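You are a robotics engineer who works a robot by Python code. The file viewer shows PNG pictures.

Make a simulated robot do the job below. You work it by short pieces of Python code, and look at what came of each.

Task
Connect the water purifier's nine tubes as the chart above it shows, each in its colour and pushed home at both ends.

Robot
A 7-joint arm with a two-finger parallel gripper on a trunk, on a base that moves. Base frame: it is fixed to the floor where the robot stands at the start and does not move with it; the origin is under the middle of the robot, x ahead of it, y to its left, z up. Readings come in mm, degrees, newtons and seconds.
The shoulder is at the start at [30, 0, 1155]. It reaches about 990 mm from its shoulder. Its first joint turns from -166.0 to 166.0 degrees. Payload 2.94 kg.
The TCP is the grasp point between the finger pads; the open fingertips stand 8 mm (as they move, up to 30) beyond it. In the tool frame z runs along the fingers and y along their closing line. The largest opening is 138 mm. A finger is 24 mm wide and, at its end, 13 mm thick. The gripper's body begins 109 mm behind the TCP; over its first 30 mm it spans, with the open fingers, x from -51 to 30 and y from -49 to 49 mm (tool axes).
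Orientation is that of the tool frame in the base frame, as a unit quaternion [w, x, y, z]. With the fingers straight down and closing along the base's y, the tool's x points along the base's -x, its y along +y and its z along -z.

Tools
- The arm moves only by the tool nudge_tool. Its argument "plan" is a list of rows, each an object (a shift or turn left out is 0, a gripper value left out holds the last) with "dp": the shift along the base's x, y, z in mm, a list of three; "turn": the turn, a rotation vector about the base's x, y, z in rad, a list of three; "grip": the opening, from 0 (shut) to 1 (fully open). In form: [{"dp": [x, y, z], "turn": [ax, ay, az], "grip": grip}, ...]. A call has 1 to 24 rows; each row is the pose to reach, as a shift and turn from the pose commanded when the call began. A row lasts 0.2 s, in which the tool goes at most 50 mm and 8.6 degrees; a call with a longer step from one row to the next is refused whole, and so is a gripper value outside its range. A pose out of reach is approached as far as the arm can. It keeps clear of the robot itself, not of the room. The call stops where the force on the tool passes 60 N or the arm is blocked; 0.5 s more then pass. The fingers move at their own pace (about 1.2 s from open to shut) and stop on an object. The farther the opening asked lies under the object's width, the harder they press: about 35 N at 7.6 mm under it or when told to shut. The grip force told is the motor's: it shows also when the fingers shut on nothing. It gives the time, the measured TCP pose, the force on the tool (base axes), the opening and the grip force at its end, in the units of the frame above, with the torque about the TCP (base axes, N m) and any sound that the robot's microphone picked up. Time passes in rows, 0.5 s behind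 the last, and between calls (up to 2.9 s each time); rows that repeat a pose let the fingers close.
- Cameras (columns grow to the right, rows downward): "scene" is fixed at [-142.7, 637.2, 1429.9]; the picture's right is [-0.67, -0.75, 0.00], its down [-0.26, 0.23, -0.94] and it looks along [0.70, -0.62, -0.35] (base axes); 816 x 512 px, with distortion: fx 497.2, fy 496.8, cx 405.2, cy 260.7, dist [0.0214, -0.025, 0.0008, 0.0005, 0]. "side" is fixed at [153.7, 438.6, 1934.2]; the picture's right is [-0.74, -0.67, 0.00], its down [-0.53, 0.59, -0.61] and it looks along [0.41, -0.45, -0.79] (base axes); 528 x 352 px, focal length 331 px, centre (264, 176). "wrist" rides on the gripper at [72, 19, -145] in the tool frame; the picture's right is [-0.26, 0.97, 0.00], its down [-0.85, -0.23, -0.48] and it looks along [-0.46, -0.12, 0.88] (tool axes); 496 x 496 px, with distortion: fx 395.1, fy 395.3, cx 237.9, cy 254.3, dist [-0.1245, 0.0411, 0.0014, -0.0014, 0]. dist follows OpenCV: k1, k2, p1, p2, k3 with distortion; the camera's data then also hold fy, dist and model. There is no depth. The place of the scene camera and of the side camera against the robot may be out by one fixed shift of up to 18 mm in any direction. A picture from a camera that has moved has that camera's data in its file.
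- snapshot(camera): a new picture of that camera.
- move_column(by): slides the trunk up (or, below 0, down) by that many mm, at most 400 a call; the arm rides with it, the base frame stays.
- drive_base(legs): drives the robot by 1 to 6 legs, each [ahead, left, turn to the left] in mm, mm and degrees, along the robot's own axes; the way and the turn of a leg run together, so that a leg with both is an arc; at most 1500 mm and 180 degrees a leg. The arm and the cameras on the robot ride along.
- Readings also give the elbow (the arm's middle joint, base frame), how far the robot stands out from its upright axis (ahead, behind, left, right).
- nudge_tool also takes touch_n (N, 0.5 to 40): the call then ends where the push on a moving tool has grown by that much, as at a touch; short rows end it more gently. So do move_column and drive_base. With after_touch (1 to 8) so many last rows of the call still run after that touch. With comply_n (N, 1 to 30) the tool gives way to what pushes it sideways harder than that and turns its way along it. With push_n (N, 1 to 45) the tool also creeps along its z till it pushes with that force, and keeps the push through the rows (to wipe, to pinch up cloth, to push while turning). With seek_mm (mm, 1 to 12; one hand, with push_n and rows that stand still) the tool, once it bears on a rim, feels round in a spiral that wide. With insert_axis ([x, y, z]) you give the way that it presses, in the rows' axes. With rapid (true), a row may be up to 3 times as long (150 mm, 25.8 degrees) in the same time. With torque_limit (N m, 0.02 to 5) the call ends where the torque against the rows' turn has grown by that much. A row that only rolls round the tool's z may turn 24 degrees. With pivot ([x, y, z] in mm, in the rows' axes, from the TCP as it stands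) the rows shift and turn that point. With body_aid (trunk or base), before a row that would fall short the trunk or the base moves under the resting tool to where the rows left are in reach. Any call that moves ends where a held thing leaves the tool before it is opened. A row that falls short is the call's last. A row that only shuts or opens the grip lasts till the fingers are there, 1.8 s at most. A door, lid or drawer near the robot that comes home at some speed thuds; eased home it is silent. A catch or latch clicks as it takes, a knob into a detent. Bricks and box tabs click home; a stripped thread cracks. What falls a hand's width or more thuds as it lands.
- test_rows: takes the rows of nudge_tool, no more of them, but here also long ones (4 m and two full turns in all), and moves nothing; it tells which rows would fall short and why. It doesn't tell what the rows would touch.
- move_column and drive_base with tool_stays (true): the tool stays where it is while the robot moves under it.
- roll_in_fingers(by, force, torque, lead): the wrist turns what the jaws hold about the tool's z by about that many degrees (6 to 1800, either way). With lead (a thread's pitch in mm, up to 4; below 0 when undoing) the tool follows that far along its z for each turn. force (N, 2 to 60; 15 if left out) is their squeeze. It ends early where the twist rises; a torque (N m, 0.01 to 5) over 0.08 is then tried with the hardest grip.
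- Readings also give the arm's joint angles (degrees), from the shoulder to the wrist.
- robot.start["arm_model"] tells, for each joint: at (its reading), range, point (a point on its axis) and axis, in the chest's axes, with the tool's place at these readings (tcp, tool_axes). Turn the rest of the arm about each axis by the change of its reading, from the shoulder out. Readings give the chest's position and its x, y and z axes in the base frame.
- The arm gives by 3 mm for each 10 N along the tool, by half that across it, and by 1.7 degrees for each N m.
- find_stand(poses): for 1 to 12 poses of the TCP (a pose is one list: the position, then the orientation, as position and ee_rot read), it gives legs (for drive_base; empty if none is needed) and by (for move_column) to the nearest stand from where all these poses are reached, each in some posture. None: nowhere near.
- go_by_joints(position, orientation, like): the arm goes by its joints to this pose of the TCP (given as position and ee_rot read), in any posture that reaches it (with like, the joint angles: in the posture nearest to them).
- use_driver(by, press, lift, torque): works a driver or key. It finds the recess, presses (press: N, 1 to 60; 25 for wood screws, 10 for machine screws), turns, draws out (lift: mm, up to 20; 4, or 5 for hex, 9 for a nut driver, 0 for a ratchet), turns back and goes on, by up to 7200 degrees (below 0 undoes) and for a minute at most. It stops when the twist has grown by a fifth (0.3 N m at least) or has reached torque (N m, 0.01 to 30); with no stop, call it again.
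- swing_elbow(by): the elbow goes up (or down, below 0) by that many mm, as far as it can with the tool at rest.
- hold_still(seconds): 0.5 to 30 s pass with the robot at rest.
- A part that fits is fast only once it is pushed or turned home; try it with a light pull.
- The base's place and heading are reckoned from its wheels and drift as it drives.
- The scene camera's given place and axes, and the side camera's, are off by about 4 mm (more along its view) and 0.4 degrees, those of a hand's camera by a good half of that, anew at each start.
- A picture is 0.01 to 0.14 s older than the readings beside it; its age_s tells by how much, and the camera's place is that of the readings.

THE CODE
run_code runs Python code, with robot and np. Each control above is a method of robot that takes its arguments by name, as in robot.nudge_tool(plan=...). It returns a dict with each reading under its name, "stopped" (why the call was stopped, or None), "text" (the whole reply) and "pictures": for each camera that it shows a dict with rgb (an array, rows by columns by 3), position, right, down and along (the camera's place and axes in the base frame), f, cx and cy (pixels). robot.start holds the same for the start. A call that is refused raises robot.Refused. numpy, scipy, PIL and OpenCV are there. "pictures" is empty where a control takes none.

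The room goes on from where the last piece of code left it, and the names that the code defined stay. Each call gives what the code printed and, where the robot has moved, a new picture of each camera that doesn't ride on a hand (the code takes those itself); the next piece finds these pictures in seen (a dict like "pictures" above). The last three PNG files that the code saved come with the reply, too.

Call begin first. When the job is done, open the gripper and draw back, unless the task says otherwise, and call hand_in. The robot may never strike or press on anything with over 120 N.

Request:
begin()

```text
The code runs in /workdir/runs/start0.
clock: 0.0
position: [352.7, -37.2, 1373.9]
ee_rot: [0.0, 0.0, 1.0, -0.001]
force: [0.6, -0.2, 0.7]
torque: [0.0, 0.01, 0.01]
finger_gap: 138.0
gripper_force: 0.2
joint angles: [-2.4, -5.9, -7.8, 79.6, -0.8, 106.2, -5.6]
elbow: [26.0, -4.5, 1515.6]
trunk travel left (down, up): [-375.0, 79.0]
robot x, y, heading: [1.2, 2.1, 0.3]
stands out: [403.0, 283.0, 283.0, 283.0]
chest position: [1.1, 0.5, 1153.9]
chest axes: [[1.0, 0.0, 0.0], [0.0, 1.0, 0.0], [0.0, 0.0, 1.0]]
at 0 s; pictures: scene, side
```

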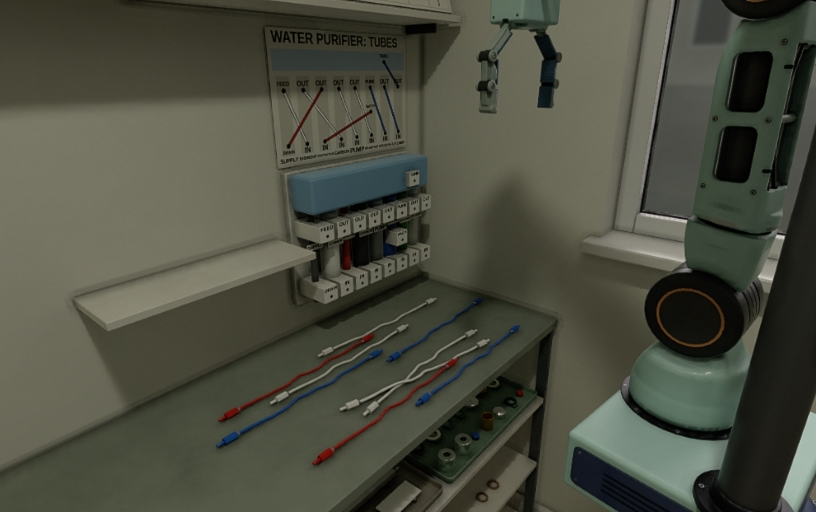

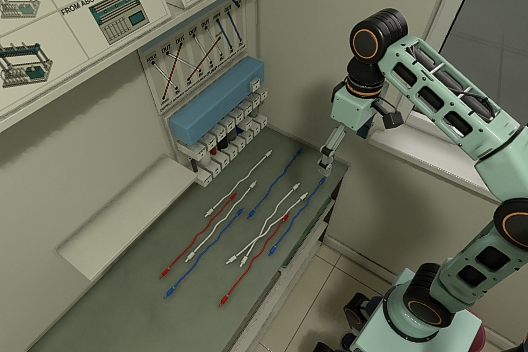

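```python
import json, os
from PIL import Image
s=robot.start
for k,v in s.items():
    if k not in('pictures',): print(k, v)
for k,p in s['pictures'].items():
    print(k,{a:b for a,b in p.items() if a!='rgb'})
im=Image.fromarray(s['pictures']['scene']['rgb'])
im.crop((250,10,450,320)).resize((800,1240),Image.LANCZOS).save('a.png')
r=robot.snapshot(camera='wrist')
p=r['pictures']['wrist']
print({a:b for a,b in p.items() if a!='rgb'})
Image.fromarray(p['rgb']).save('w.png')
print(os.listdir('.'))
```

```text
stopped None
text clock: 0.0
position: [352.7, -37.2, 1373.9]
ee_rot: [0.0, 0.0, 1.0, -0.001]
force: [0.6, -0.2, 0.7]
torque: [0.0, 0.01, 0.01]
finger_gap: 138.0
gripper_force: 0.2
joint angles: [-2.4, -5.9, -7.8, 79.6, -0.8, 106.2, -5.6]
elbow: [26.0, -4.5, 1515.6]
trunk travel left (down, up): [-375.0, 79.0]
robot x, y, heading: [1.2, 2.1, 0.3]
stands out: [403.0, 283.0, 283.0, 283.0]
chest position: [1.1, 0.5, 1153.9]
chest axes: [[1.0, 0.0, 0.0], [0.0, 1.0, 0.0], [0.0, 0.0, 1.0]]
clock 0.0
position [352.7, -37.2, 1373.9]
ee_rot [0.0, 0.0, 1.0, -0.001]
force [0.6, -0.2, 0.7]
torque [0.0, 0.01, 0.01]
finger_gap 138.0
gripper_force 0.2
joint angles [-2.4, -5.9, -7.8, 79.6, -0.8, 106.2, -5.6]
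elbow [26.0, -4.5, 1515.6]
trunk travel left (down, up) [-375.0, 79.0]
robot x, y, heading [1.2, 2.1, 0.3]
stands out [403.0, 283.0, 283.0, 283.0]
chest position [1.1, 0.5, 1153.9]
chest axes [[1.0, 0.0, 0.0], [0.0, 1.0, 0.0], [0.0, 0.0, 1.0]]
arm_model {'at': [-2.43, -5.91, -7.77, 79.62, -0.84, 106.2, -5.57], 'range': [[-164.0, 164.0], [-84.0, 118.0], [-147.0, 147.0], [2.0, 147.0], [-164.0, 164.0], [-115.0, 115.0], [-172.0, 172.0]], 'point': [[30.0, 0.0, -140.0], [30.0, 0.0, 0.0], [18.9, -0.5, 107.4], [26.9, -4.8, 361.6], [124.4, -14.7, 425.7], [351.8, -36.7, 492.2], [351.8, -36.7, 422.2]], 'axis': [[0.0, 0.0, -1.0], [-0.0425, 0.9991, 0.0], [-0.1028, -0.0044, 0.9947], [0.0923, 0.9956, 0.0139], [0.9557, -0.0925, 0.2795], [0.0964, 0.9953, -0.0002], [0.0005, -0.0002, -1.0]], 'slides': [False, False, False, False, False, False, False], 'tcp': [351.9, -36.8, 220.2], 'tool_axes': [[-1.0, -0.0007, -0.0005], [-0.0007, 1.0, -0.0002], [0.0005, -0.0002, -1.0]]}
scene {'position': array([-142.7,  637.2, 1429.9]), 'right': array([-0.667 , -0.7451,  0.    ]), 'down': array([-0.262 ,  0.2346, -0.9361]), 'along': array([ 0.6975, -0.6244, -0.3517]), 'f': 497.2, 'cx': 405.2, 'cy': 260.7, 'fy': 496.8, 'dist': array([ 0.0214, -0.025 ,  0.0008,  0.0005,  0.    ]), 'model': 'radial', 'age_s': 0.046}
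wrist {'position': array([ 280.6,  -17. , 1518.5]), 'right': array([ 0.2611,  0.9654, -0.    ]), 'down': array([ 0.8491, -0.2296,  0.4758]), 'along': array([ 0.4592, -0.1243, -0.8796]), 'f': 395.1, 'cx': 237.9, 'cy': 254.3, 'fy': 395.3, 'dist': array([-0.1245,  0.0411,  0.0014, -0.0014,  0.    ]), 'model': 'radial', 'age_s': 0.04}
side {'position': array([ 153.7,  438.6, 1934.2]), 'right': array([-0.74  , -0.6726,  0.    ]), 'down': array([-0.534 ,  0.5875, -0.608 ]), 'along': array([ 0.4089, -0.4499, -0.794 ]), 'f': 331.4, 'cx': 264.0, 'cy': 176.0, 'age_s': 0.034}
{'position': array([ 280.6,  -17. , 1518.5]), 'right': array([ 0.2611,  0.9654, -0.    ]), 'down': array([ 0.8491, -0.2296,  0.4758]), 'along': array([ 0.4592, -0.1243, -0.8796]), 'f': 395.1, 'cx': 237.9, 'cy': 254.3, 'fy': 395.3, 'dist': array([-0.1245,  0.0411,  0.0014, -0.0014,  0.    ]), 'model': 'radial', 'age_s': 0.04}
['now.json', '.link', '.new', 'a.png', '.mark', 'w.png', '.shown', 'printed.txt', 'pics']
at 0 s; pictures: a.png, w.png
```

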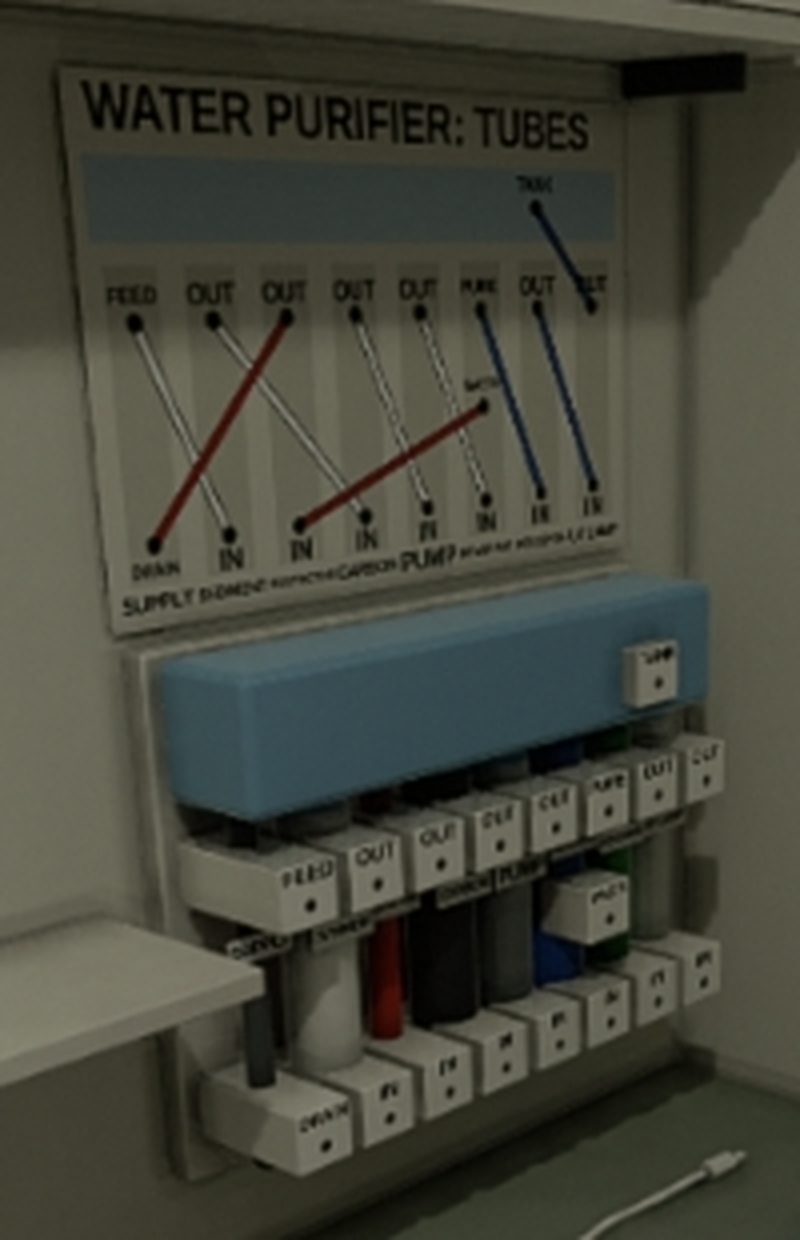

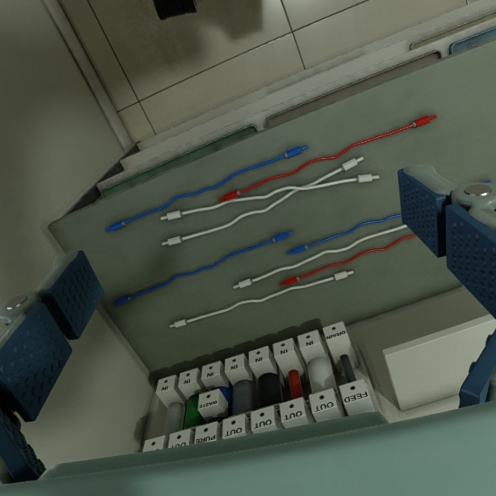

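```python
import cv2
from scipy.spatial.transform import Rotation as Rot
from PIL import ImageDraw
np.set_printoptions(precision=2,suppress=True,linewidth=160)
def KD(p):
    K=np.array([[p['f'],0,p['cx']],[0,p.get('fy',p['f']),p['cy']],[0,0,1.]])
    return K,np.array(p.get('dist',np.zeros(5)),float)
def Rc(p):
    M=np.array([p['right'],p['down'],p['along']],float).T
    u,_,vt=np.linalg.svd(M); return u@vt
def ray(p,uv):
    K,D=KD(p)
    n=cv2.undistortPointsIter(np.array([[uv]],float),K,D,None,None,(3,50,1e-9))[0,0]
    d=Rc(p)@np.array([n[0],n[1],1.]); return np.array(p['position'],float),d/np.linalg.norm(d)
def proj(p,X):
    K,D=KD(p); X=np.atleast_2d(np.array(X,float))
    c=(X-p['position'])@Rc(p)
    return cv2.projectPoints(c,np.zeros(3),np.zeros(3),K,D)[0][:,0]
def tri(obs):
    A=np.zeros((3,3));b=np.zeros(3);R_=[]
    for p,uv in obs:
        o,d=ray(p,uv);M=np.eye(3)-np.outer(d,d);A+=M;b+=M@o;R_.append((o,M))
    X=np.linalg.solve(A,b)
    return X,[round(float(np.linalg.norm(M@(X-o))),1) for o,M in R_]
def onplane(p,uv,ax,val):
    o,d=ray(p,uv); return o+d*(val-o[ax])/d[ax]
def zoom(p,box,k,name,gain=1.0,grid=True):
    rgb=p['rgb'] if isinstance(p,dict) else p
    a=np.clip(rgb.astype(float)*gain,0,255).astype(np.uint8)
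    im=Image.fromarray(a).crop(box); im=im.resize((im.width*k,im.height*k),Image.BICUBIC)
    if grid:
        d=ImageDraw.Draw(im); st=20 if k>=4 else 50
        for x in range((box[0]//st+1)*st,box[2],st):
            X=(x-box[0]+.5)*k; d.line([(X,0),(X,8)],fill='yellow'); d.text((X+2,8),str(x),fill='yellow')
        for y in range((box[1]//st+1)*st,box[3],st):
            Y=(y-box[1]+.5)*k; d.line([(0,Y),(8,Y)],fill='yellow'); d.text((10,Y-4),str(y),fill='yellow')
    if name: im.save(name)
    return im
S0=s['pictures']['scene'];D0=s['pictures']['side'];W0=p
print('FEED',tri([(S0,(327.5,236)),(W0,(353,388))]))
print('DRAIN',tri([(S0,(331.5,296)),(W0,(333,327))]))
print('last IN',tri([(S0,(426,255.5)),(W0,(166,382))]))
print('blue end',tri([(S0,(519,326)),(W0,(107,230)),(D0,(325,177))]))
print('red end',tri([(S0,(314,463)),(W0,(437,117)),(D0,(220,305))]))
print('white end',tri([(S0,(437,299)),(W0,(170,326)),(D0,(272,150))]))
print('table corner',tri([(S0,(558,317)),(W0,(47,228)),(D0,(350,165))]))
print('shelf fr',tri([(S0,(315,253)),(D0,(198,174))]), tri([(S0,(107,322)),(D0,(80,283))]),tri([(S0,(74,296)),(D0,(55,252))]))
zoom(W0,(100,300,400,480),4,'a.png',1.3)
zoom(D0,(100,0,360,320),4,'b.png',1.3)
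```

```text
FEED (array([ 797.19,   36.32, 1076.31]), [1.7, 1.7])
DRAIN (array([794.99,  35.54, 923.64]), [2.2, 2.2])
last IN (array([ 840.29, -324.17,  930.46]), [0.5, 0.5])
blue end (array([ 530.79, -362.51,  809.38]), [4.5, 6.5, 7.6])
red end (array([476.93, 298.06, 801.99]), [5.2, 4.8, 6.8])
white end (array([ 797.3 , -325.24,  806.97]), [4.9, 9.0, 10.7])
table corner (array([ 490.84, -484.69,  809.89]), [4.2, 9.6, 9.7])
shelf fr (array([ 779.34,   82.98, 1051.6 ]), [1.4, 1.4]) (array([ 722.98,  526.98, 1055.15]), [12.6, 12.6]) (array([ 860.01,  538.41, 1057.51]), [2.6, 2.6])
at 0 s; pictures: a.png, b.png
```

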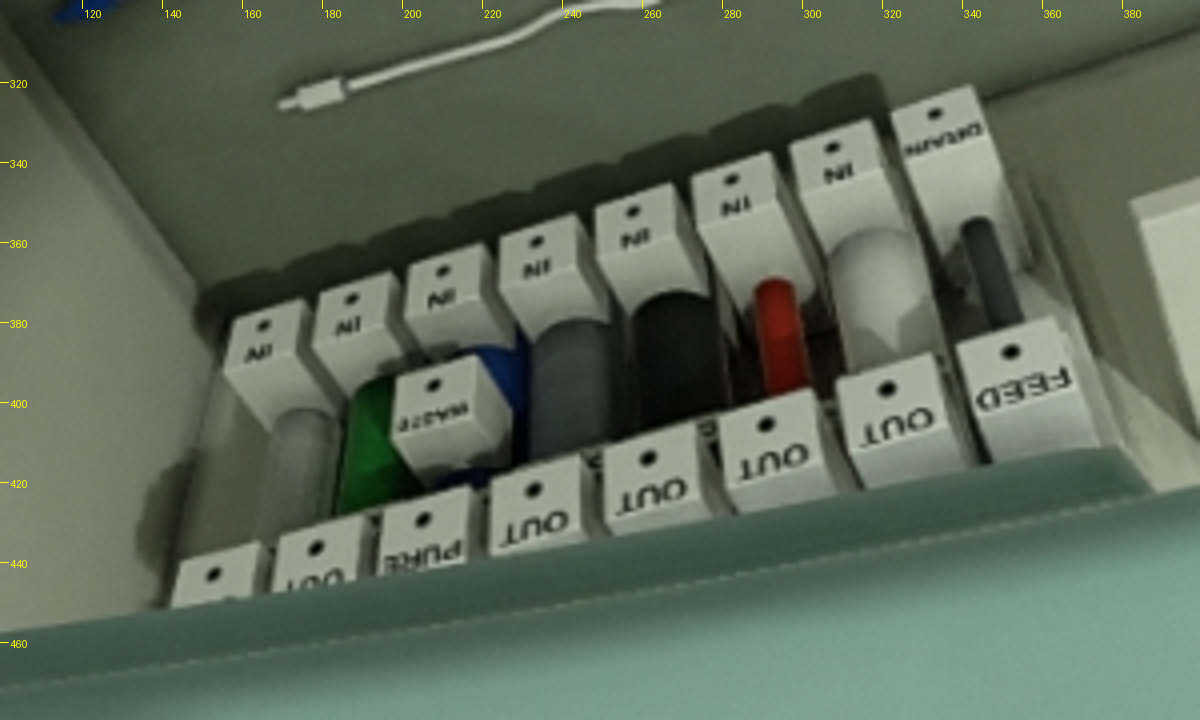

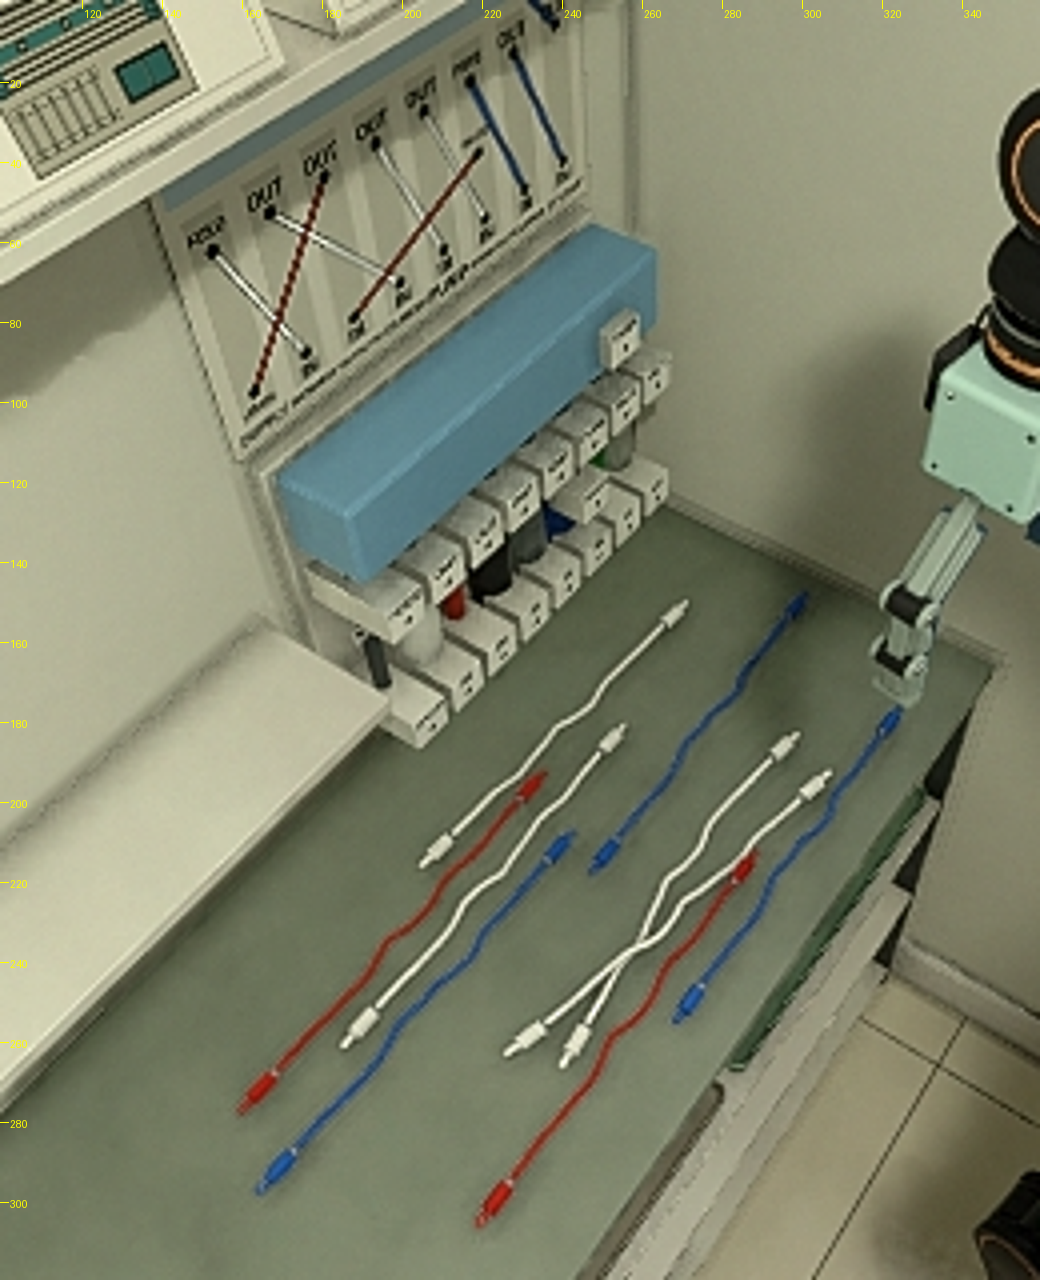

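```python
import time
ST={'r':r}
def q2R(q): return Rot.from_quat([q[1],q[2],q[3],q[0]]).as_matrix()
def R2q(R):
    q=Rot.from_matrix(R).as_quat(); return [float(q[3]),float(q[0]),float(q[1]),float(q[2])]
def upd(r):
    if 'position' in r: ST['r']=r
    return r
def cur():
    r=ST['r']; return np.array(r['position'],float),q2R(r['ee_rot'])
def Rz(d): return Rot.from_euler('z',d,degrees=True).as_matrix()
def Ry(d): return Rot.from_euler('y',d,degrees=True).as_matrix()
def Rx(d): return Rot.from_euler('x',d,degrees=True).as_matrix()
RD=np.diag([-1.,1,-1])
def ori(yaw,tilt,roll=0): return Rz(yaw)@Rx(roll)@Ry(-tilt)@RD
def brief(r):
    print('t',r.get('clock'),'p',r.get('position'),'F',r.get('force'),'T',r.get('torque'),'gap',r.get('finger_gap'),'gf',r.get('gripper_force'),'q',r.get('joint angles'),'stop',r.get('stopped'), [ (k,r[k]) for k in r if 'sound' in k or 'heard' in k])
def mkrows(P0,R0,way,step,astep):
    rows=[];Pa,Ra=P0,R0
    for P1,R1 in way:
        P1=np.array(P1,float)
        rv=Rot.from_matrix(R1@Ra.T).as_rotvec()
        n=max(1,int(np.ceil(max(np.linalg.norm(P1-Pa)/step,np.degrees(np.linalg.norm(rv))/astep))))
        for i in range(1,n+1):
            rows.append((Pa+(P1-Pa)*i/n,Rot.from_rotvec(rv*i/n).as_matrix()@Ra))
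        Pa,Ra=P1,R1
    return rows
def torows(P0,R0,poses,grip=None):
    out=[]
    for P,R in poses:
        d={'dp':[float(x) for x in P-P0],'turn':[float(x) for x in Rot.from_matrix(R@R0.T).as_rotvec()]}
        if grip is not None: d['grip']=float(grip)
        out.append(d)
    return out
def snap():
    r=robot.snapshot(camera='wrist'); upd(r); return r['pictures']['wrist']
print(r.keys()); print(r['text'])
ST['r']=s
P0,R0=cur()
tgt=(np.array([560,-170,1280.]),ori(15,55))
t=robot.test_rows(plan=torows(P0,R0,[tgt])); print(t)
```

```text
dict_keys(['stopped', 'text', 'taken', 'pictures'])
taken
{'stopped': None, 'text': 'every row is in reach', 'every row is in reach': '', 'pictures': {}}
at 0 s; pictures: scene, side
```

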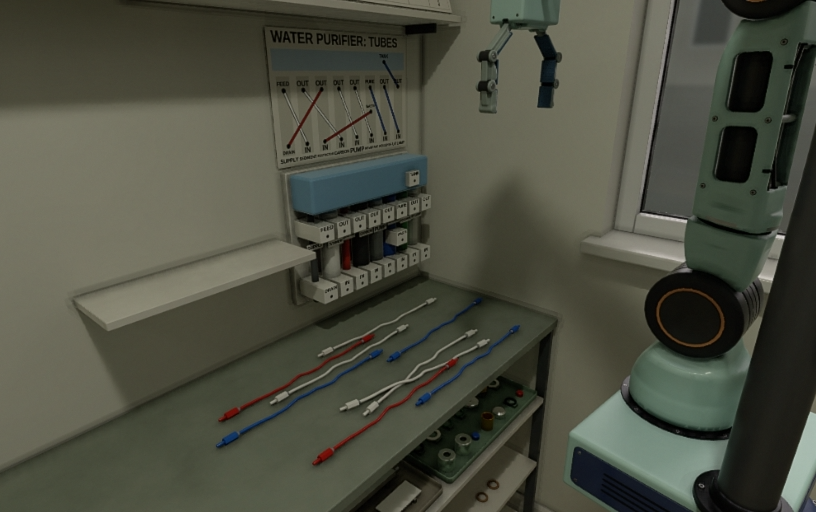

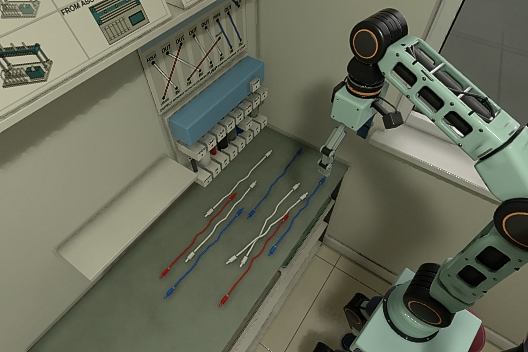

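```python
def go(way,grip=None,step=35,astep=6,quiet=False,**kw):
    if isinstance(way,tuple): way=[way]
    P0,R0=cur()
    poses=mkrows(P0,R0,way,step,astep)
    r=None
    while poses:
        chunk,poses=poses[:24],poses[24:]
        r=upd(robot.nudge_tool(plan=torows(P0,R0,chunk,grip),**kw))
        P0,R0=cur()
        if r['stopped']: break
    if not quiet or r['stopped']: brief(r)
    return r
r=go(tgt)
print(r['text'])
w=snap(); W1=w
def showw(p,name='w.png',k=2,gain=1.2):
    zoom(p,(0,0,496,496),k,name,gain)
def showup(p,name='w.png',k=2,gain=1.2):
    zoom(p,(0,0,496,496),k,None,gain,grid=False).rotate(180).save(name)
showup(w)
```

```text
t 2.6 p [559.8, -170.3, 1279.3] F [0.4, -0.5, 0.5] T [0.0, -0.02, -0.03] gap 138.0 gf 0.0 q [3.4, 2.1, -33.5, 106.6, 60.5, 49.1, -84.3] stop None []
clock: 2.6
position: [559.8, -170.3, 1279.3]
ee_rot: [0.458, -0.115, 0.879, 0.061]
force: [0.4, -0.5, 0.5]
torque: [0.0, -0.02, -0.03]
finger_gap: 138.0
gripper_force: 0.0
joint angles: [3.4, 2.1, -33.5, 106.6, 60.5, 49.1, -84.3]
elbow: [72.4, -20.9, 1515.3]
joints allow a turn about the tool's z of: [250.0, -80.0]
trunk travel left (down, up): [-375.0, 79.0]
robot x, y, heading: [1.2, 2.1, 0.3]
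stands out: [593.0, 283.0, 283.0, 283.0]
chest position: [1.1, 0.5, 1153.9]
chest axes: [[1.0, 0.0, 0.0], [0.0, 1.0, 0.0001], [0.0, -0.0001, 1.0]]
at 3 s; pictures: scene, side, w.png
```

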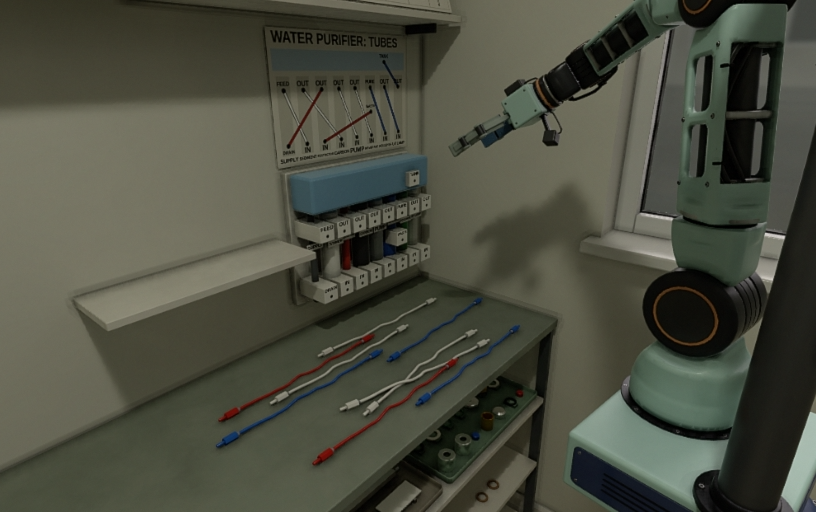

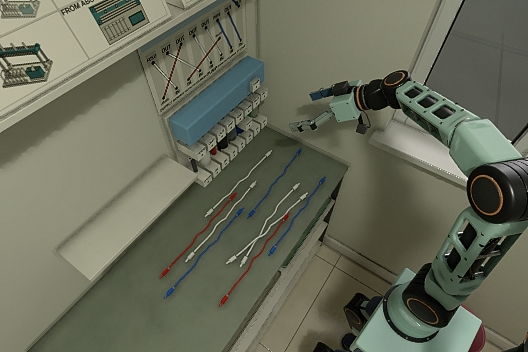

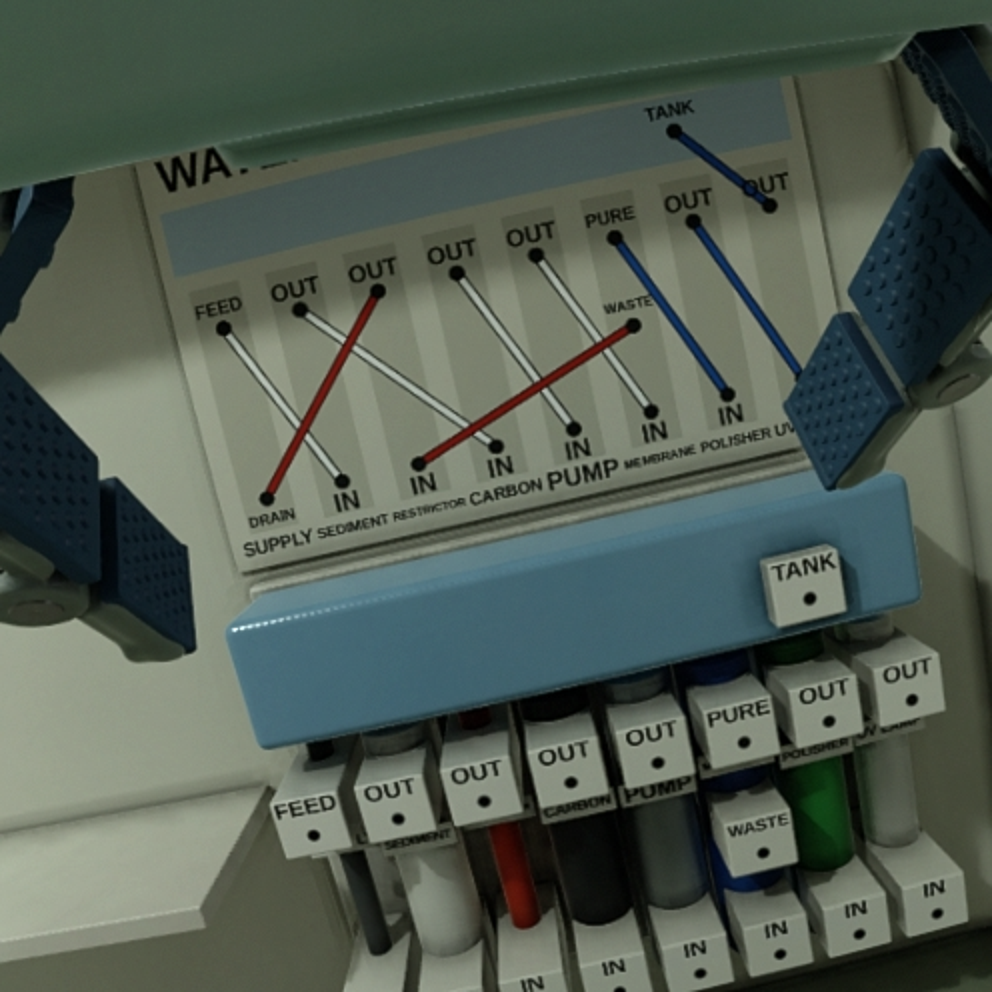

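```python
r=go((np.array([500,-130,1250.]),ori(7,35)))
r=upd(robot.drive_base(legs=[[0,0,7],[65,-105,0]])); print(r['text'])
w=snap(); showup(w)
```

```text
t 3.9 p [499.5, -129.8, 1251.5] F [-0.8, -0.3, -0.6] T [0.02, -0.01, -0.01] gap 138.0 gf 0.0 q [-0.4, -6.3, -23.4, 108.2, 19.4, 48.1, -39.8] stop None []
clock: 6.2
position: [590.4, -167.3, 1252.3]
ee_rot: [0.3, -0.115, 0.946, 0.035]
force: [-0.1, -0.3, 0.3]
torque: [0.0, -0.01, 0.01]
finger_gap: 138.0
gripper_force: 0.2
joint angles: [-0.4, -6.1, -23.5, 108.0, 19.6, 48.4, -40.0]
elbow: [102.8, -108.2, 1516.2]
trunk travel left (down, up): [-375.0, 79.0]
robot x, y, heading: [79.6, -98.2, 6.7]
stands out: [525.0, 283.0, 283.0, 283.0]
chest position: [79.2, -98.9, 1153.4]
chest axes: [[0.9928, 0.1195, -0.0001], [-0.1195, 0.9928, 0.0002], [0.0001, -0.0002, 1.0]]
at 6 s; pictures: scene, side, w.png
```

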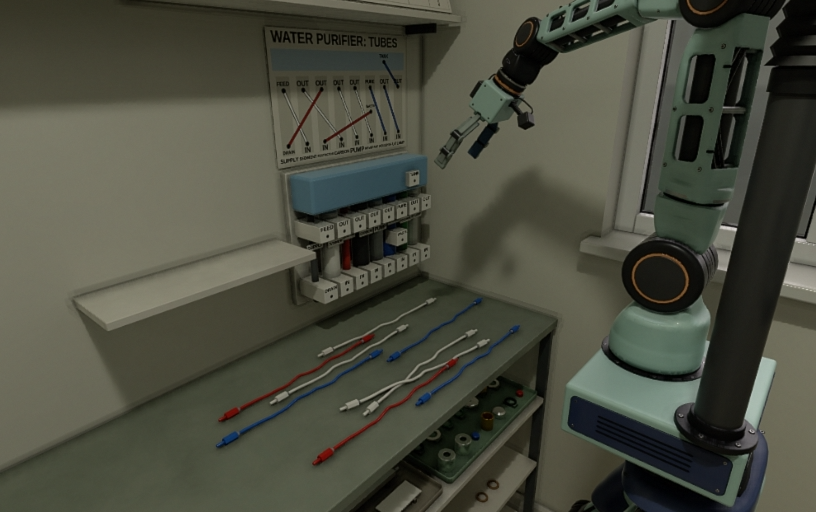

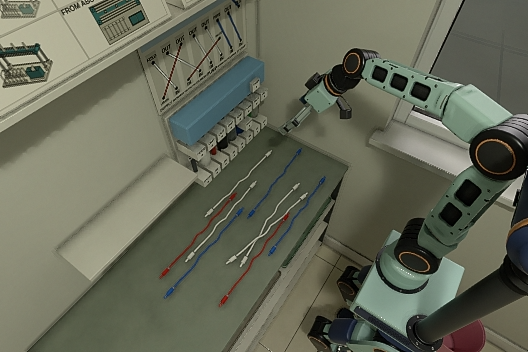

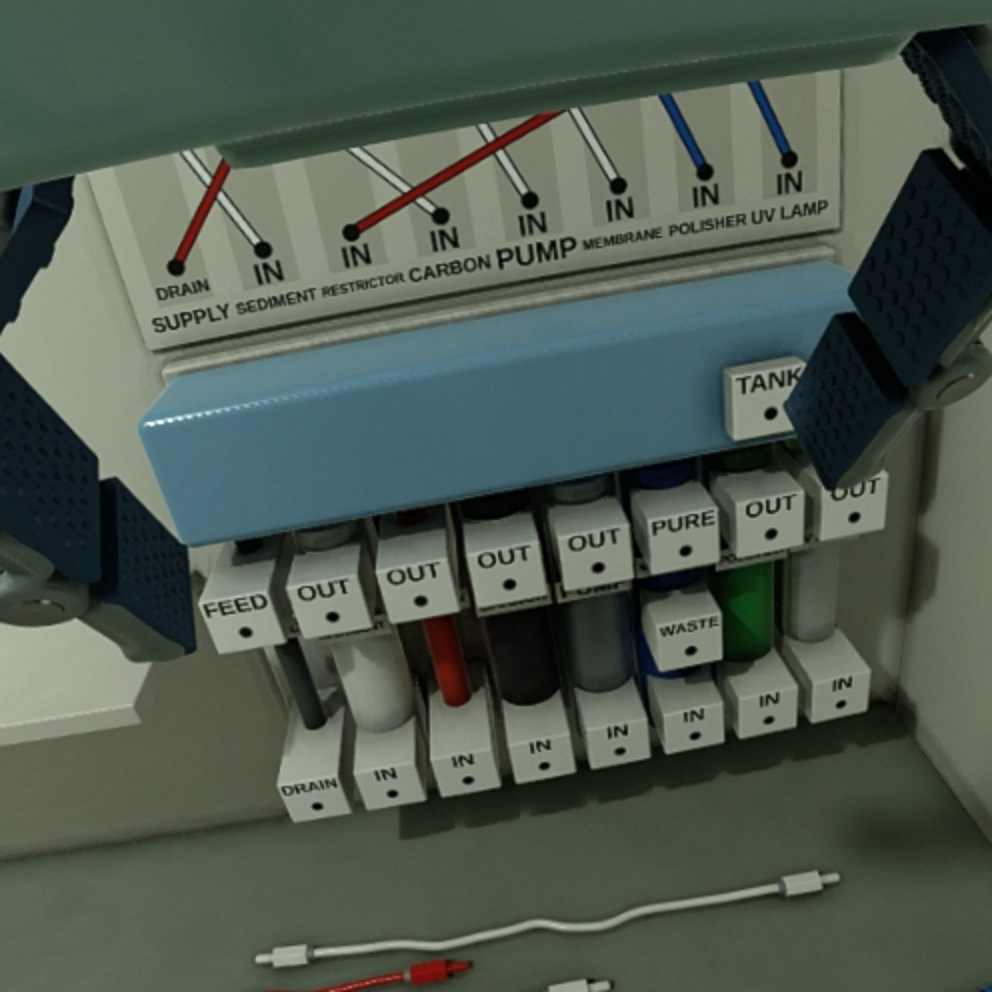

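```python
def shot():
    p=robot.snapshot(camera='wrist')['pictures']['wrist']
    P,R=cur(); p=dict(p); p['P']=P; p['R']=R; p['q']=list(ST['r']['joint angles'])
    return p
CAL=[shot()]
poses=[((640,-160,1120),ori(7,35)),((700,-60,1080),ori(7,35)),((720,-260,1080),ori(7,35)),((690,-160,1000),ori(7,40)),
       ((680,-240,1050),ori(40,40)),((680,-80,1050),ori(-25,40)),((690,-160,1050),ori(7,60)),((690,-160,1100),ori(7,15)),((690,-160,1060),ori(7,45,25)),((690,-160,1060),ori(7,45,-25))]
for P,R in poses:
    r=go((np.array(P,float),R))
    if r['stopped']: break
    upd(robot.hold_still(seconds=0.5))
    CAL.append(shot())
def sheet(ps,name,n=4,k=1,up=True):
    rows=(len(ps)+n-1)//n
    im=Image.new('RGB',(496*n,496*rows))
    for i,p in enumerate(ps):
        a=Image.fromarray(p['rgb']); im.paste(a.rotate(180) if up else a,(496*(i%n),496*(i//n)))
    im.save(name)
sheet(CAL,'a.png')
```

```text
t 7.8 p [638.5, -162.7, 1119.2] F [0.9, 0.1, -0.1] T [0.03, -0.01, 0.0] gap 138.0 gf 0.1 q [-0.4, 7.3, -21.5, 116.9, 32.9, 26.6, -46.2] stop None []
t 9.6 p [702.3, -59.3, 1078.9] F [-0.4, -0.1, -0.2] T [0.02, 0.0, 0.03] gap 138.0 gf 0.1 q [-12.0, 18.6, -19.8, 110.0, 28.1, 19.5, -28.9] stop None []
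t 11.7 p [717.4, -257.6, 1080.8] F [-0.4, 0.7, 0.3] T [0.03, 0.02, 0.01] gap 138.0 gf 0.1 q [18.9, 24.9, -12.6, 99.0, 43.5, 32.4, -61.3] stop None []
t 13.6 p [689.9, -160.4, 1001.7] F [-0.4, -0.5, 0.2] T [0.01, 0.0, -0.01] gap 138.0 gf 0.0 q [38.7, 25.9, 23.5, 118.3, 84.2, 2.8, -104.0] stop None []
t 15.9 p [678.9, -240.8, 1050.7] F [0.5, 0.0, 0.2] T [0.0, -0.02, 0.01] gap 138.0 gf 0.0 q [42.8, 30.5, 7.2, 97.7, 48.0, 47.8, -102.0] stop None []
t 19.4 p [681.3, -79.0, 1050.1] F [0.6, -0.7, 0.4] T [-0.01, 0.01, -0.01] gap 138.0 gf 0.0 q [-57.4, 37.2, -66.5, 115.4, 39.5, 16.0, 3.3] stop None []
t 21.7 p [688.1, -161.4, 1049.2] F [-0.9, 0.0, 0.2] T [-0.01, 0.02, -0.01] gap 138.0 gf 0.0 q [24.5, 21.5, 2.5, 130.4, -34.5, -34.9, 17.3] stop None []
t 25.1 p [689.5, -160.2, 1103.9] F [-0.7, 0.4, 0.8] T [-0.04, 0.0, -0.01] gap 138.0 gf 0.1 q [53.1, 35.5, 56.6, 87.6, -32.2, 58.7, 7.7] stop None []
t 27.6 p [690.5, -159.3, 1058.6] F [-0.4, -0.1, -0.2] T [0.03, 0.01, -0.01] gap 138.0 gf 0.1 q [82.6, 47.7, 71.2, 114.5, -22.3, 12.1, -2.5] stop None []
t 30.6 p [691.0, -160.0, 1060.9] F [0.8, -0.8, -0.2] T [-0.04, -0.01, -0.03] gap 138.0 gf 0.1 q [-22.0, 20.1, -34.0, 124.9, 11.9, -10.7, -28.6] stop None []
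at 31 s; pictures: scene, side, a.png
```

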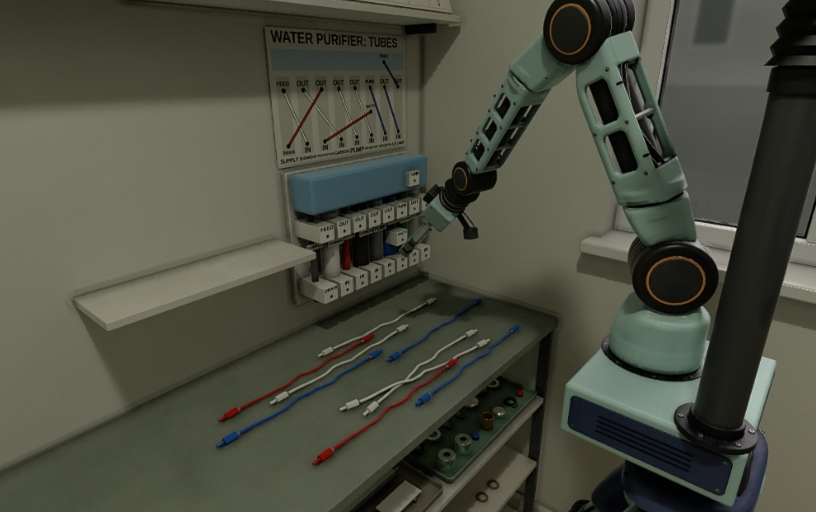

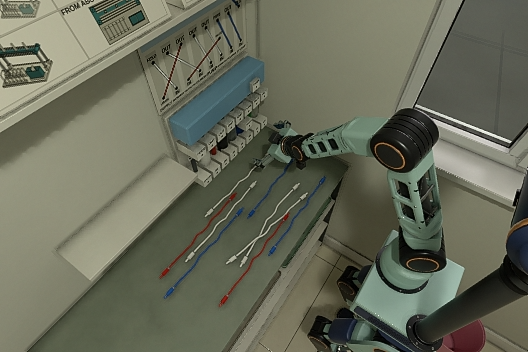

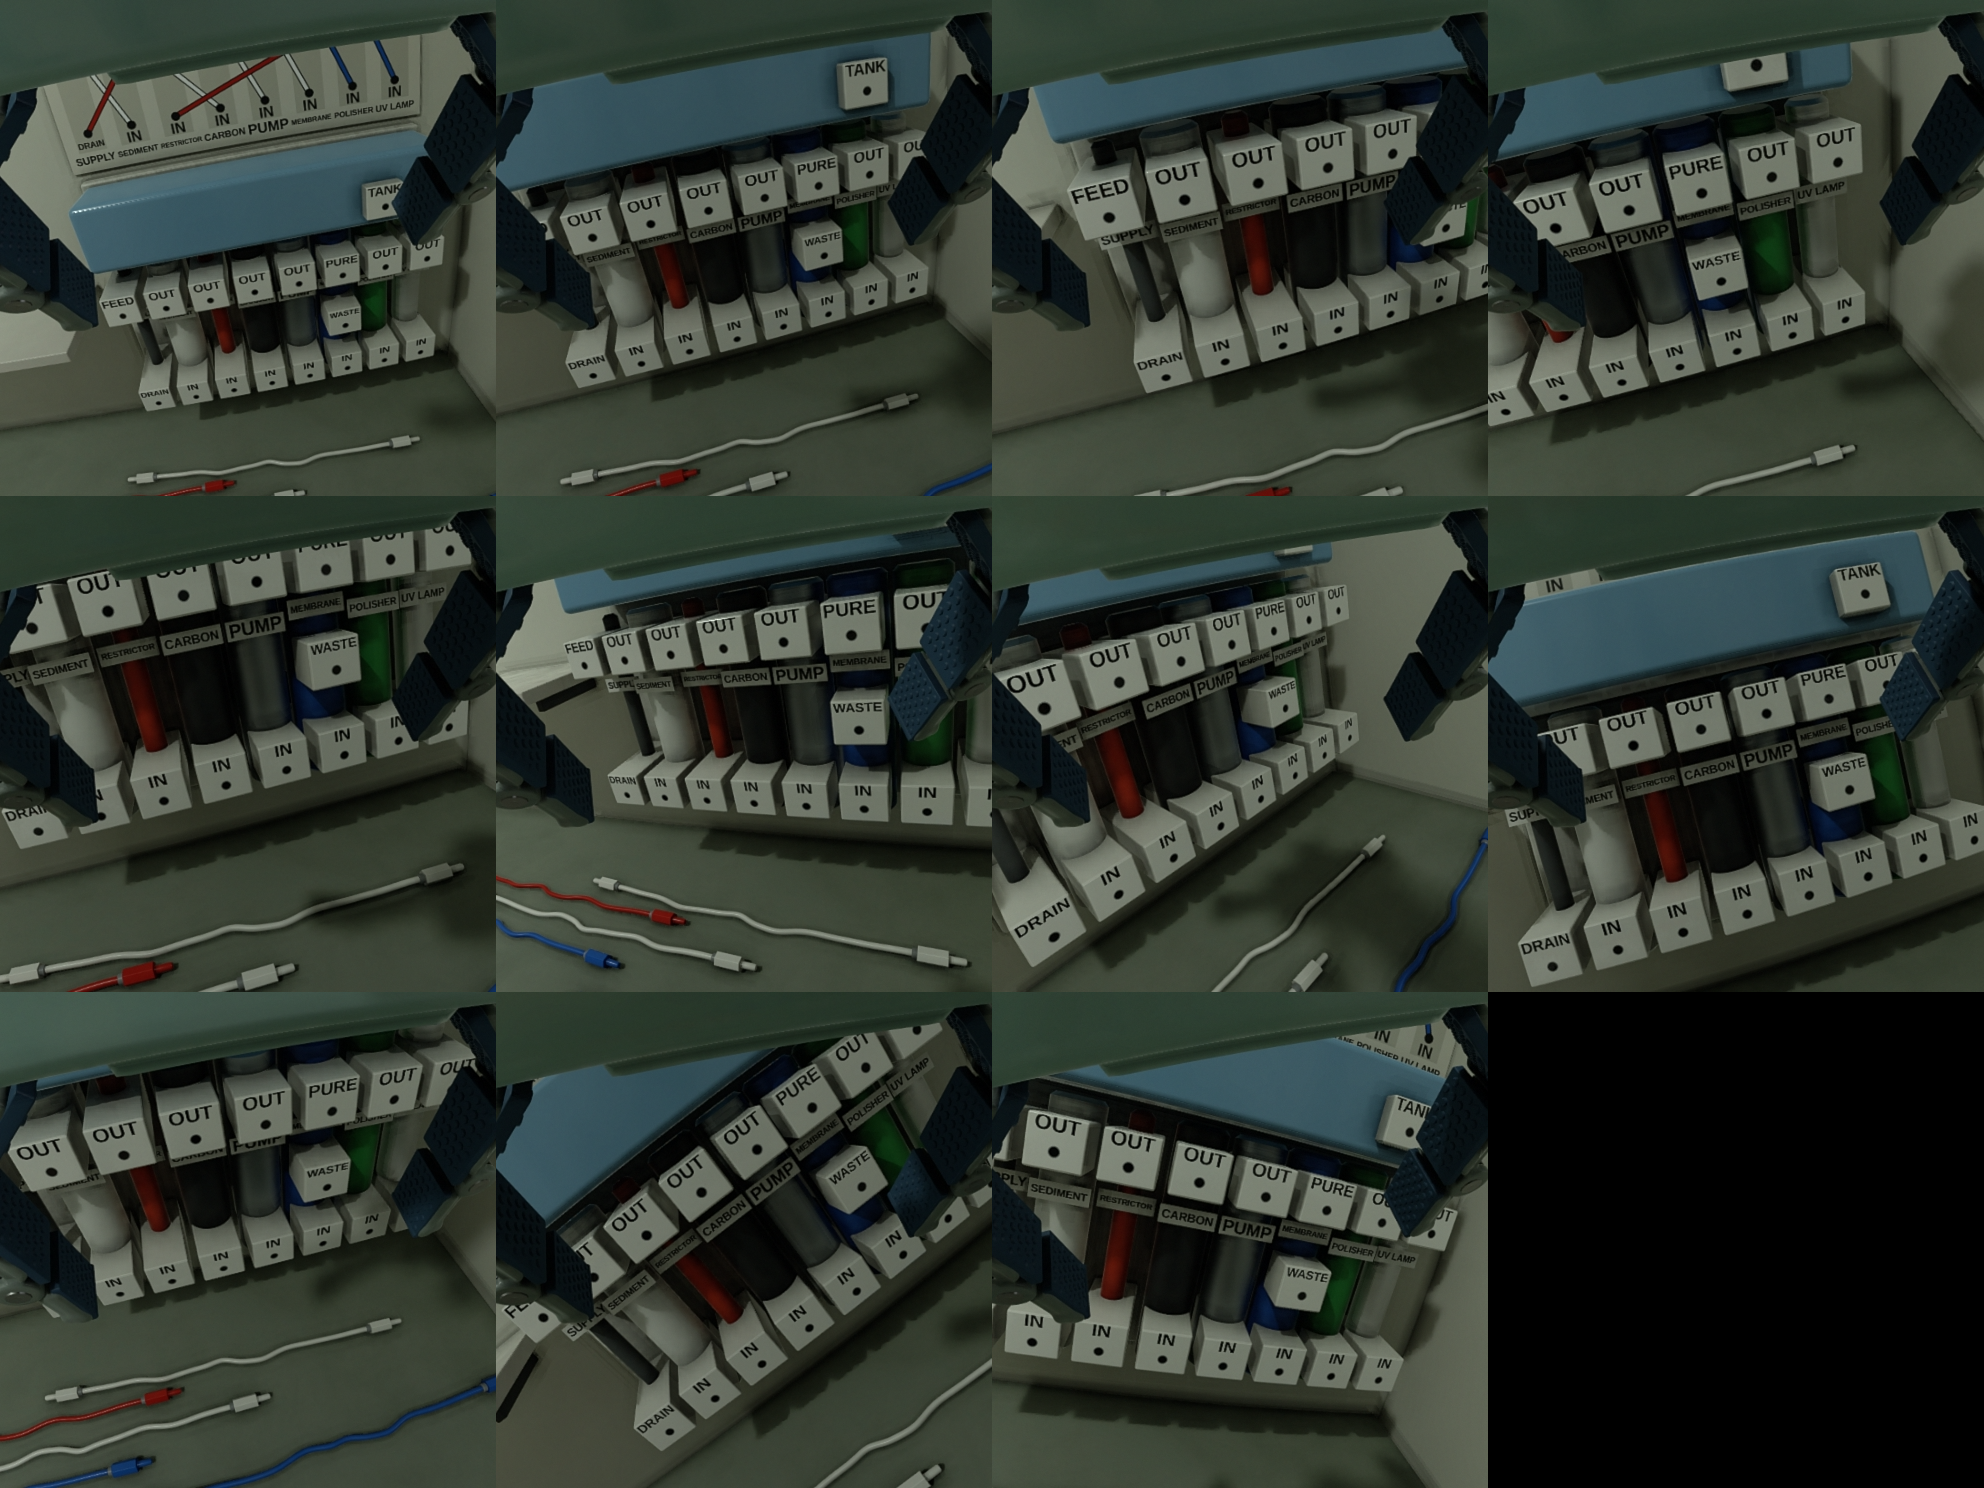

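```python
from scipy.optimize import least_squares
from scipy import ndimage as ndi
def holes(p):
    g=p['rgb'].astype(float).mean(2)
    bg=cv2.morphologyEx(cv2.GaussianBlur(g,(0,0),0.7),cv2.MORPH_CLOSE,cv2.getStructuringElement(cv2.MORPH_ELLIPSE,(25,25)))
    ratio=cv2.GaussianBlur(g,(0,0),0.5)/np.maximum(bg,1)
    m=(ratio<0.58)&(bg>40)
    lab,n=ndi.label(m); out=[]
    for i,sl in enumerate(ndi.find_objects(lab)):
        mm=lab[sl]==i+1; a=mm.sum()
        if a<8 or a>420: continue
        ys,xs=np.nonzero(mm); C=np.cov(np.vstack([xs,ys]))+np.eye(2)/12; ev=np.linalg.eigvalsh(C)
        fill=a/(4*np.pi*np.sqrt(ev.prod()))
        if fill<0.92 or ev[1]/ev[0]>5: continue
        y0,y1,x0,x1=sl[0].start-3,sl[0].stop+3,sl[1].start-3,sl[1].stop+3
        if y0<0 or x0<0 or y1>g.shape[0] or x1>g.shape[1]: continue
        M=lab[y0:y1,x0:x1]==i+1; Md=ndi.binary_dilation(M,iterations=2); ring=ndi.binary_dilation(M,iterations=3)&~Md
        G=g[y0:y1,x0:x1]; b=np.median(G[ring])
        if G[ring].min()<0.6*b: continue
        wt=np.clip((b-G)/(b-np.percentile(G[M],20))*1.4-0.2,0,1)*Md
        yy,xx=np.mgrid[y0:y1,x0:x1]
        out.append(((wt*xx).sum()/wt.sum(),(wt*yy).sum()/wt.sum(),4*np.sqrt(ev[1])))
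    return np.array(out).reshape(-1,3)
NAMES=['T%d'%i for i in range(8)]+['B%d'%i for i in range(8)]+['W','K']
# first guess from view 0 and 1
def up2(u,v): return (495-u,495-v)
T1=tri([(CAL[0],up2(166,308)),(CAL[1],up2(592-496,237)),(CAL[2],up2(1184-992,199))]);print(T1)
T6=tri([(CAL[0],up2(385,266)),(CAL[1],up2(869-496,174)),(CAL[3],up2(1771-1488,176))]);print(T6)
B1=tri([(CAL[0],up2(196,396)),(CAL[1],up2(642-496,364)),(CAL[2],up2(1224-992,361))]);print(B1)
K_=tri([(CAL[0],up2(385,206)),(CAL[1],up2(866-496,90)),(CAL[3],up2(1756-1488,65))]);print(K_)
W_=tri([(CAL[0],up2(345,325)),(CAL[1],up2(823-496,255)),(CAL[3],up2(1721-1488,281))]);print(W_)
dv=(T6[0]-T1[0])/5
PORT={**{'T%d'%i:T1[0]+dv*(i-1) for i in range(8)},**{'B%d'%i:B1[0]+dv*(i-1) for i in range(8)},'W':W_[0],'K':K_[0]}
OBS=[]
for k,p in enumerate(CAL):
    H=holes(p); uv=proj(p,[PORT[n] for n in NAMES])
    for n,u in zip(NAMES,uv):
        d=np.linalg.norm(H[:,:2]-u,axis=1); j=d.argmin()
        if d[j]<9: OBS.append((k,n,H[j]))
print(len(OBS))
# camera in tool frame
Rt=[p['R'].T@Rc(p) for p in CAL]; tt=[p['R'].T@(p['position']-p['P']) for p in CAL]
print(np.array(tt)); RCT=Rot.from_matrix(np.array(Rt)).mean().as_matrix(); TCT=np.mean(tt,0); print(np.round(RCT,4))
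print([round(np.degrees(Rot.from_matrix(a@RCT.T).magnitude()),2) for a in Rt])
def corr(p,x):
    q=dict(p); R=Rc(p); Rn=R@Rot.from_rotvec(x[:3]).as_matrix()
    q['position']=p['position']+R@x[3:6]; q['right'],q['down'],q['along']=Rn.T
    return q
def res(x):
    X=x[6:].reshape(-1,3); cs=[corr(p,x) for p in CAL]
    return np.concatenate([proj(cs[k],X[NAMES.index(n)])[0]-h[:2] for k,n,h in OBS]+[x[:3]/0.005*0.5,x[3:6]/2.5*0.5])
x0=np.concatenate([np.zeros(6)]+[PORT[n] for n in NAMES])
print('before',np.sqrt(np.mean(res(x0)**2)))
so=least_squares(res,x0,loss='soft_l1',x_scale=np.r_[[.003]*3,[1]*57])
print('after',np.sqrt(np.mean(so.fun**2)),np.degrees(so.x[:3]),so.x[3:6])
for n,X in zip(NAMES,so.x[6:].reshape(-1,3)): print(n,X,sum(o[1]==n for o in OBS))
e=so.fun[:-6].reshape(-1,2)
for k in range(len(CAL)): 
    m=[i for i,o in enumerate(OBS) if o[0]==k]; print(k,len(m),e[m].mean(0),e[m].std(0))
print('dia',np.median([h[2]*((PORT[n]-CAL[k]['position'])@CAL[k]['along'])/395 for k,n,h in OBS]))
```

```text
(array([ 819.71,  -23.36, 1063.12]), [0.7, 0.8, 0.1])
(array([ 857.2 , -290.05, 1062.28]), [0.9, 0.8, 0.4])
(array([824.29, -22.43, 903.49]), [1.0, 1.0, 0.8])
(array([ 858.02, -290.09, 1141.89]), [0.8, 1.0, 0.7])
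(array([ 849.88, -236.6 ,  983.91]), [0.7, 0.8, 0.7])
148
[[  72.04   20.23 -145.4 ]
 [  71.05   19.39 -145.06]
 [  72.71   18.25 -144.81]
 [  72.06   18.73 -145.07]
 [  72.42   20.16 -146.64]
 [  71.35   19.72 -144.32]
 [  72.68   20.67 -145.98]
 [  70.32   19.47 -146.57]
 [  72.     20.94 -142.9 ]
 [  72.39   19.32 -145.25]
 [  73.34   20.78 -145.94]]
[[-0.26 -0.85 -0.46]
 [ 0.96 -0.23 -0.12]
 [ 0.   -0.48  0.88]]
[np.float64(0.17), np.float64(0.07), np.float64(0.06), np.float64(0.1), np.float64(0.14), np.float64(0.11), np.float64(0.12), np.float64(0.12), np.float64(0.03), np.float64(0.13), np.float64(0.16)]
before 1.3561861194747504
after 0.4954455755477412 [-0.04 -0.07  0.29] [-0.99  1.52 -0.9 ]
T0 [ 815.69   29.31 1063.49] 4
T1 [ 823.04  -23.73 1063.43] 7
T2 [ 829.39  -77.53 1063.49] 10
T3 [ 836.27 -131.21 1063.34] 11
T4 [ 843.03 -184.87 1063.22] 11
T5 [ 850.03 -238.45 1063.01] 10
T6 [ 856.8  -292.08 1062.87] 7
T7 [ 863.66 -345.59 1062.76] 3
B0 [816.57  30.69 906.9 ] 7
B1 [822.87 -23.47 907.1 ] 9
B2 [829.61 -77.19 907.  ] 10
B3 [ 836.38 -130.91  906.97] 10
B4 [ 843.07 -184.58  906.94] 10
B5 [ 849.8  -238.18  906.87] 11
B6 [ 856.72 -291.82  906.65] 8
B7 [ 863.64 -345.58  906.62] 5
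W [ 849.78 -238.34  984.98] 11
K [ 856.23 -292.24 1143.43] 4
0 10 [-0.85  0.12] [0.16 0.11]
1 16 [ 0.86 -0.67] [0.18 0.15]
2 12 [ 1.   -0.25] [0.29 0.08]
3 13 [0.07 0.03] [0.08 0.08]
4 14 [-0.21  0.2 ] [0.15 0.12]
5 14 [0.31 0.48] [0.13 0.06]
6 13 [-0.56  0.08] [0.3  0.22]
7 14 [-0.13 -0.74] [0.18 0.22]
8 13 [-0.33  0.6 ] [0.33 0.18]
9 14 [0.07 0.18] [0.21 0.07]
10 15 [-0.27 -0.03] [0.15 0.1 ]
dia 8.129780625092401
at 31 s; pictures: none, as the robot has not moved
```

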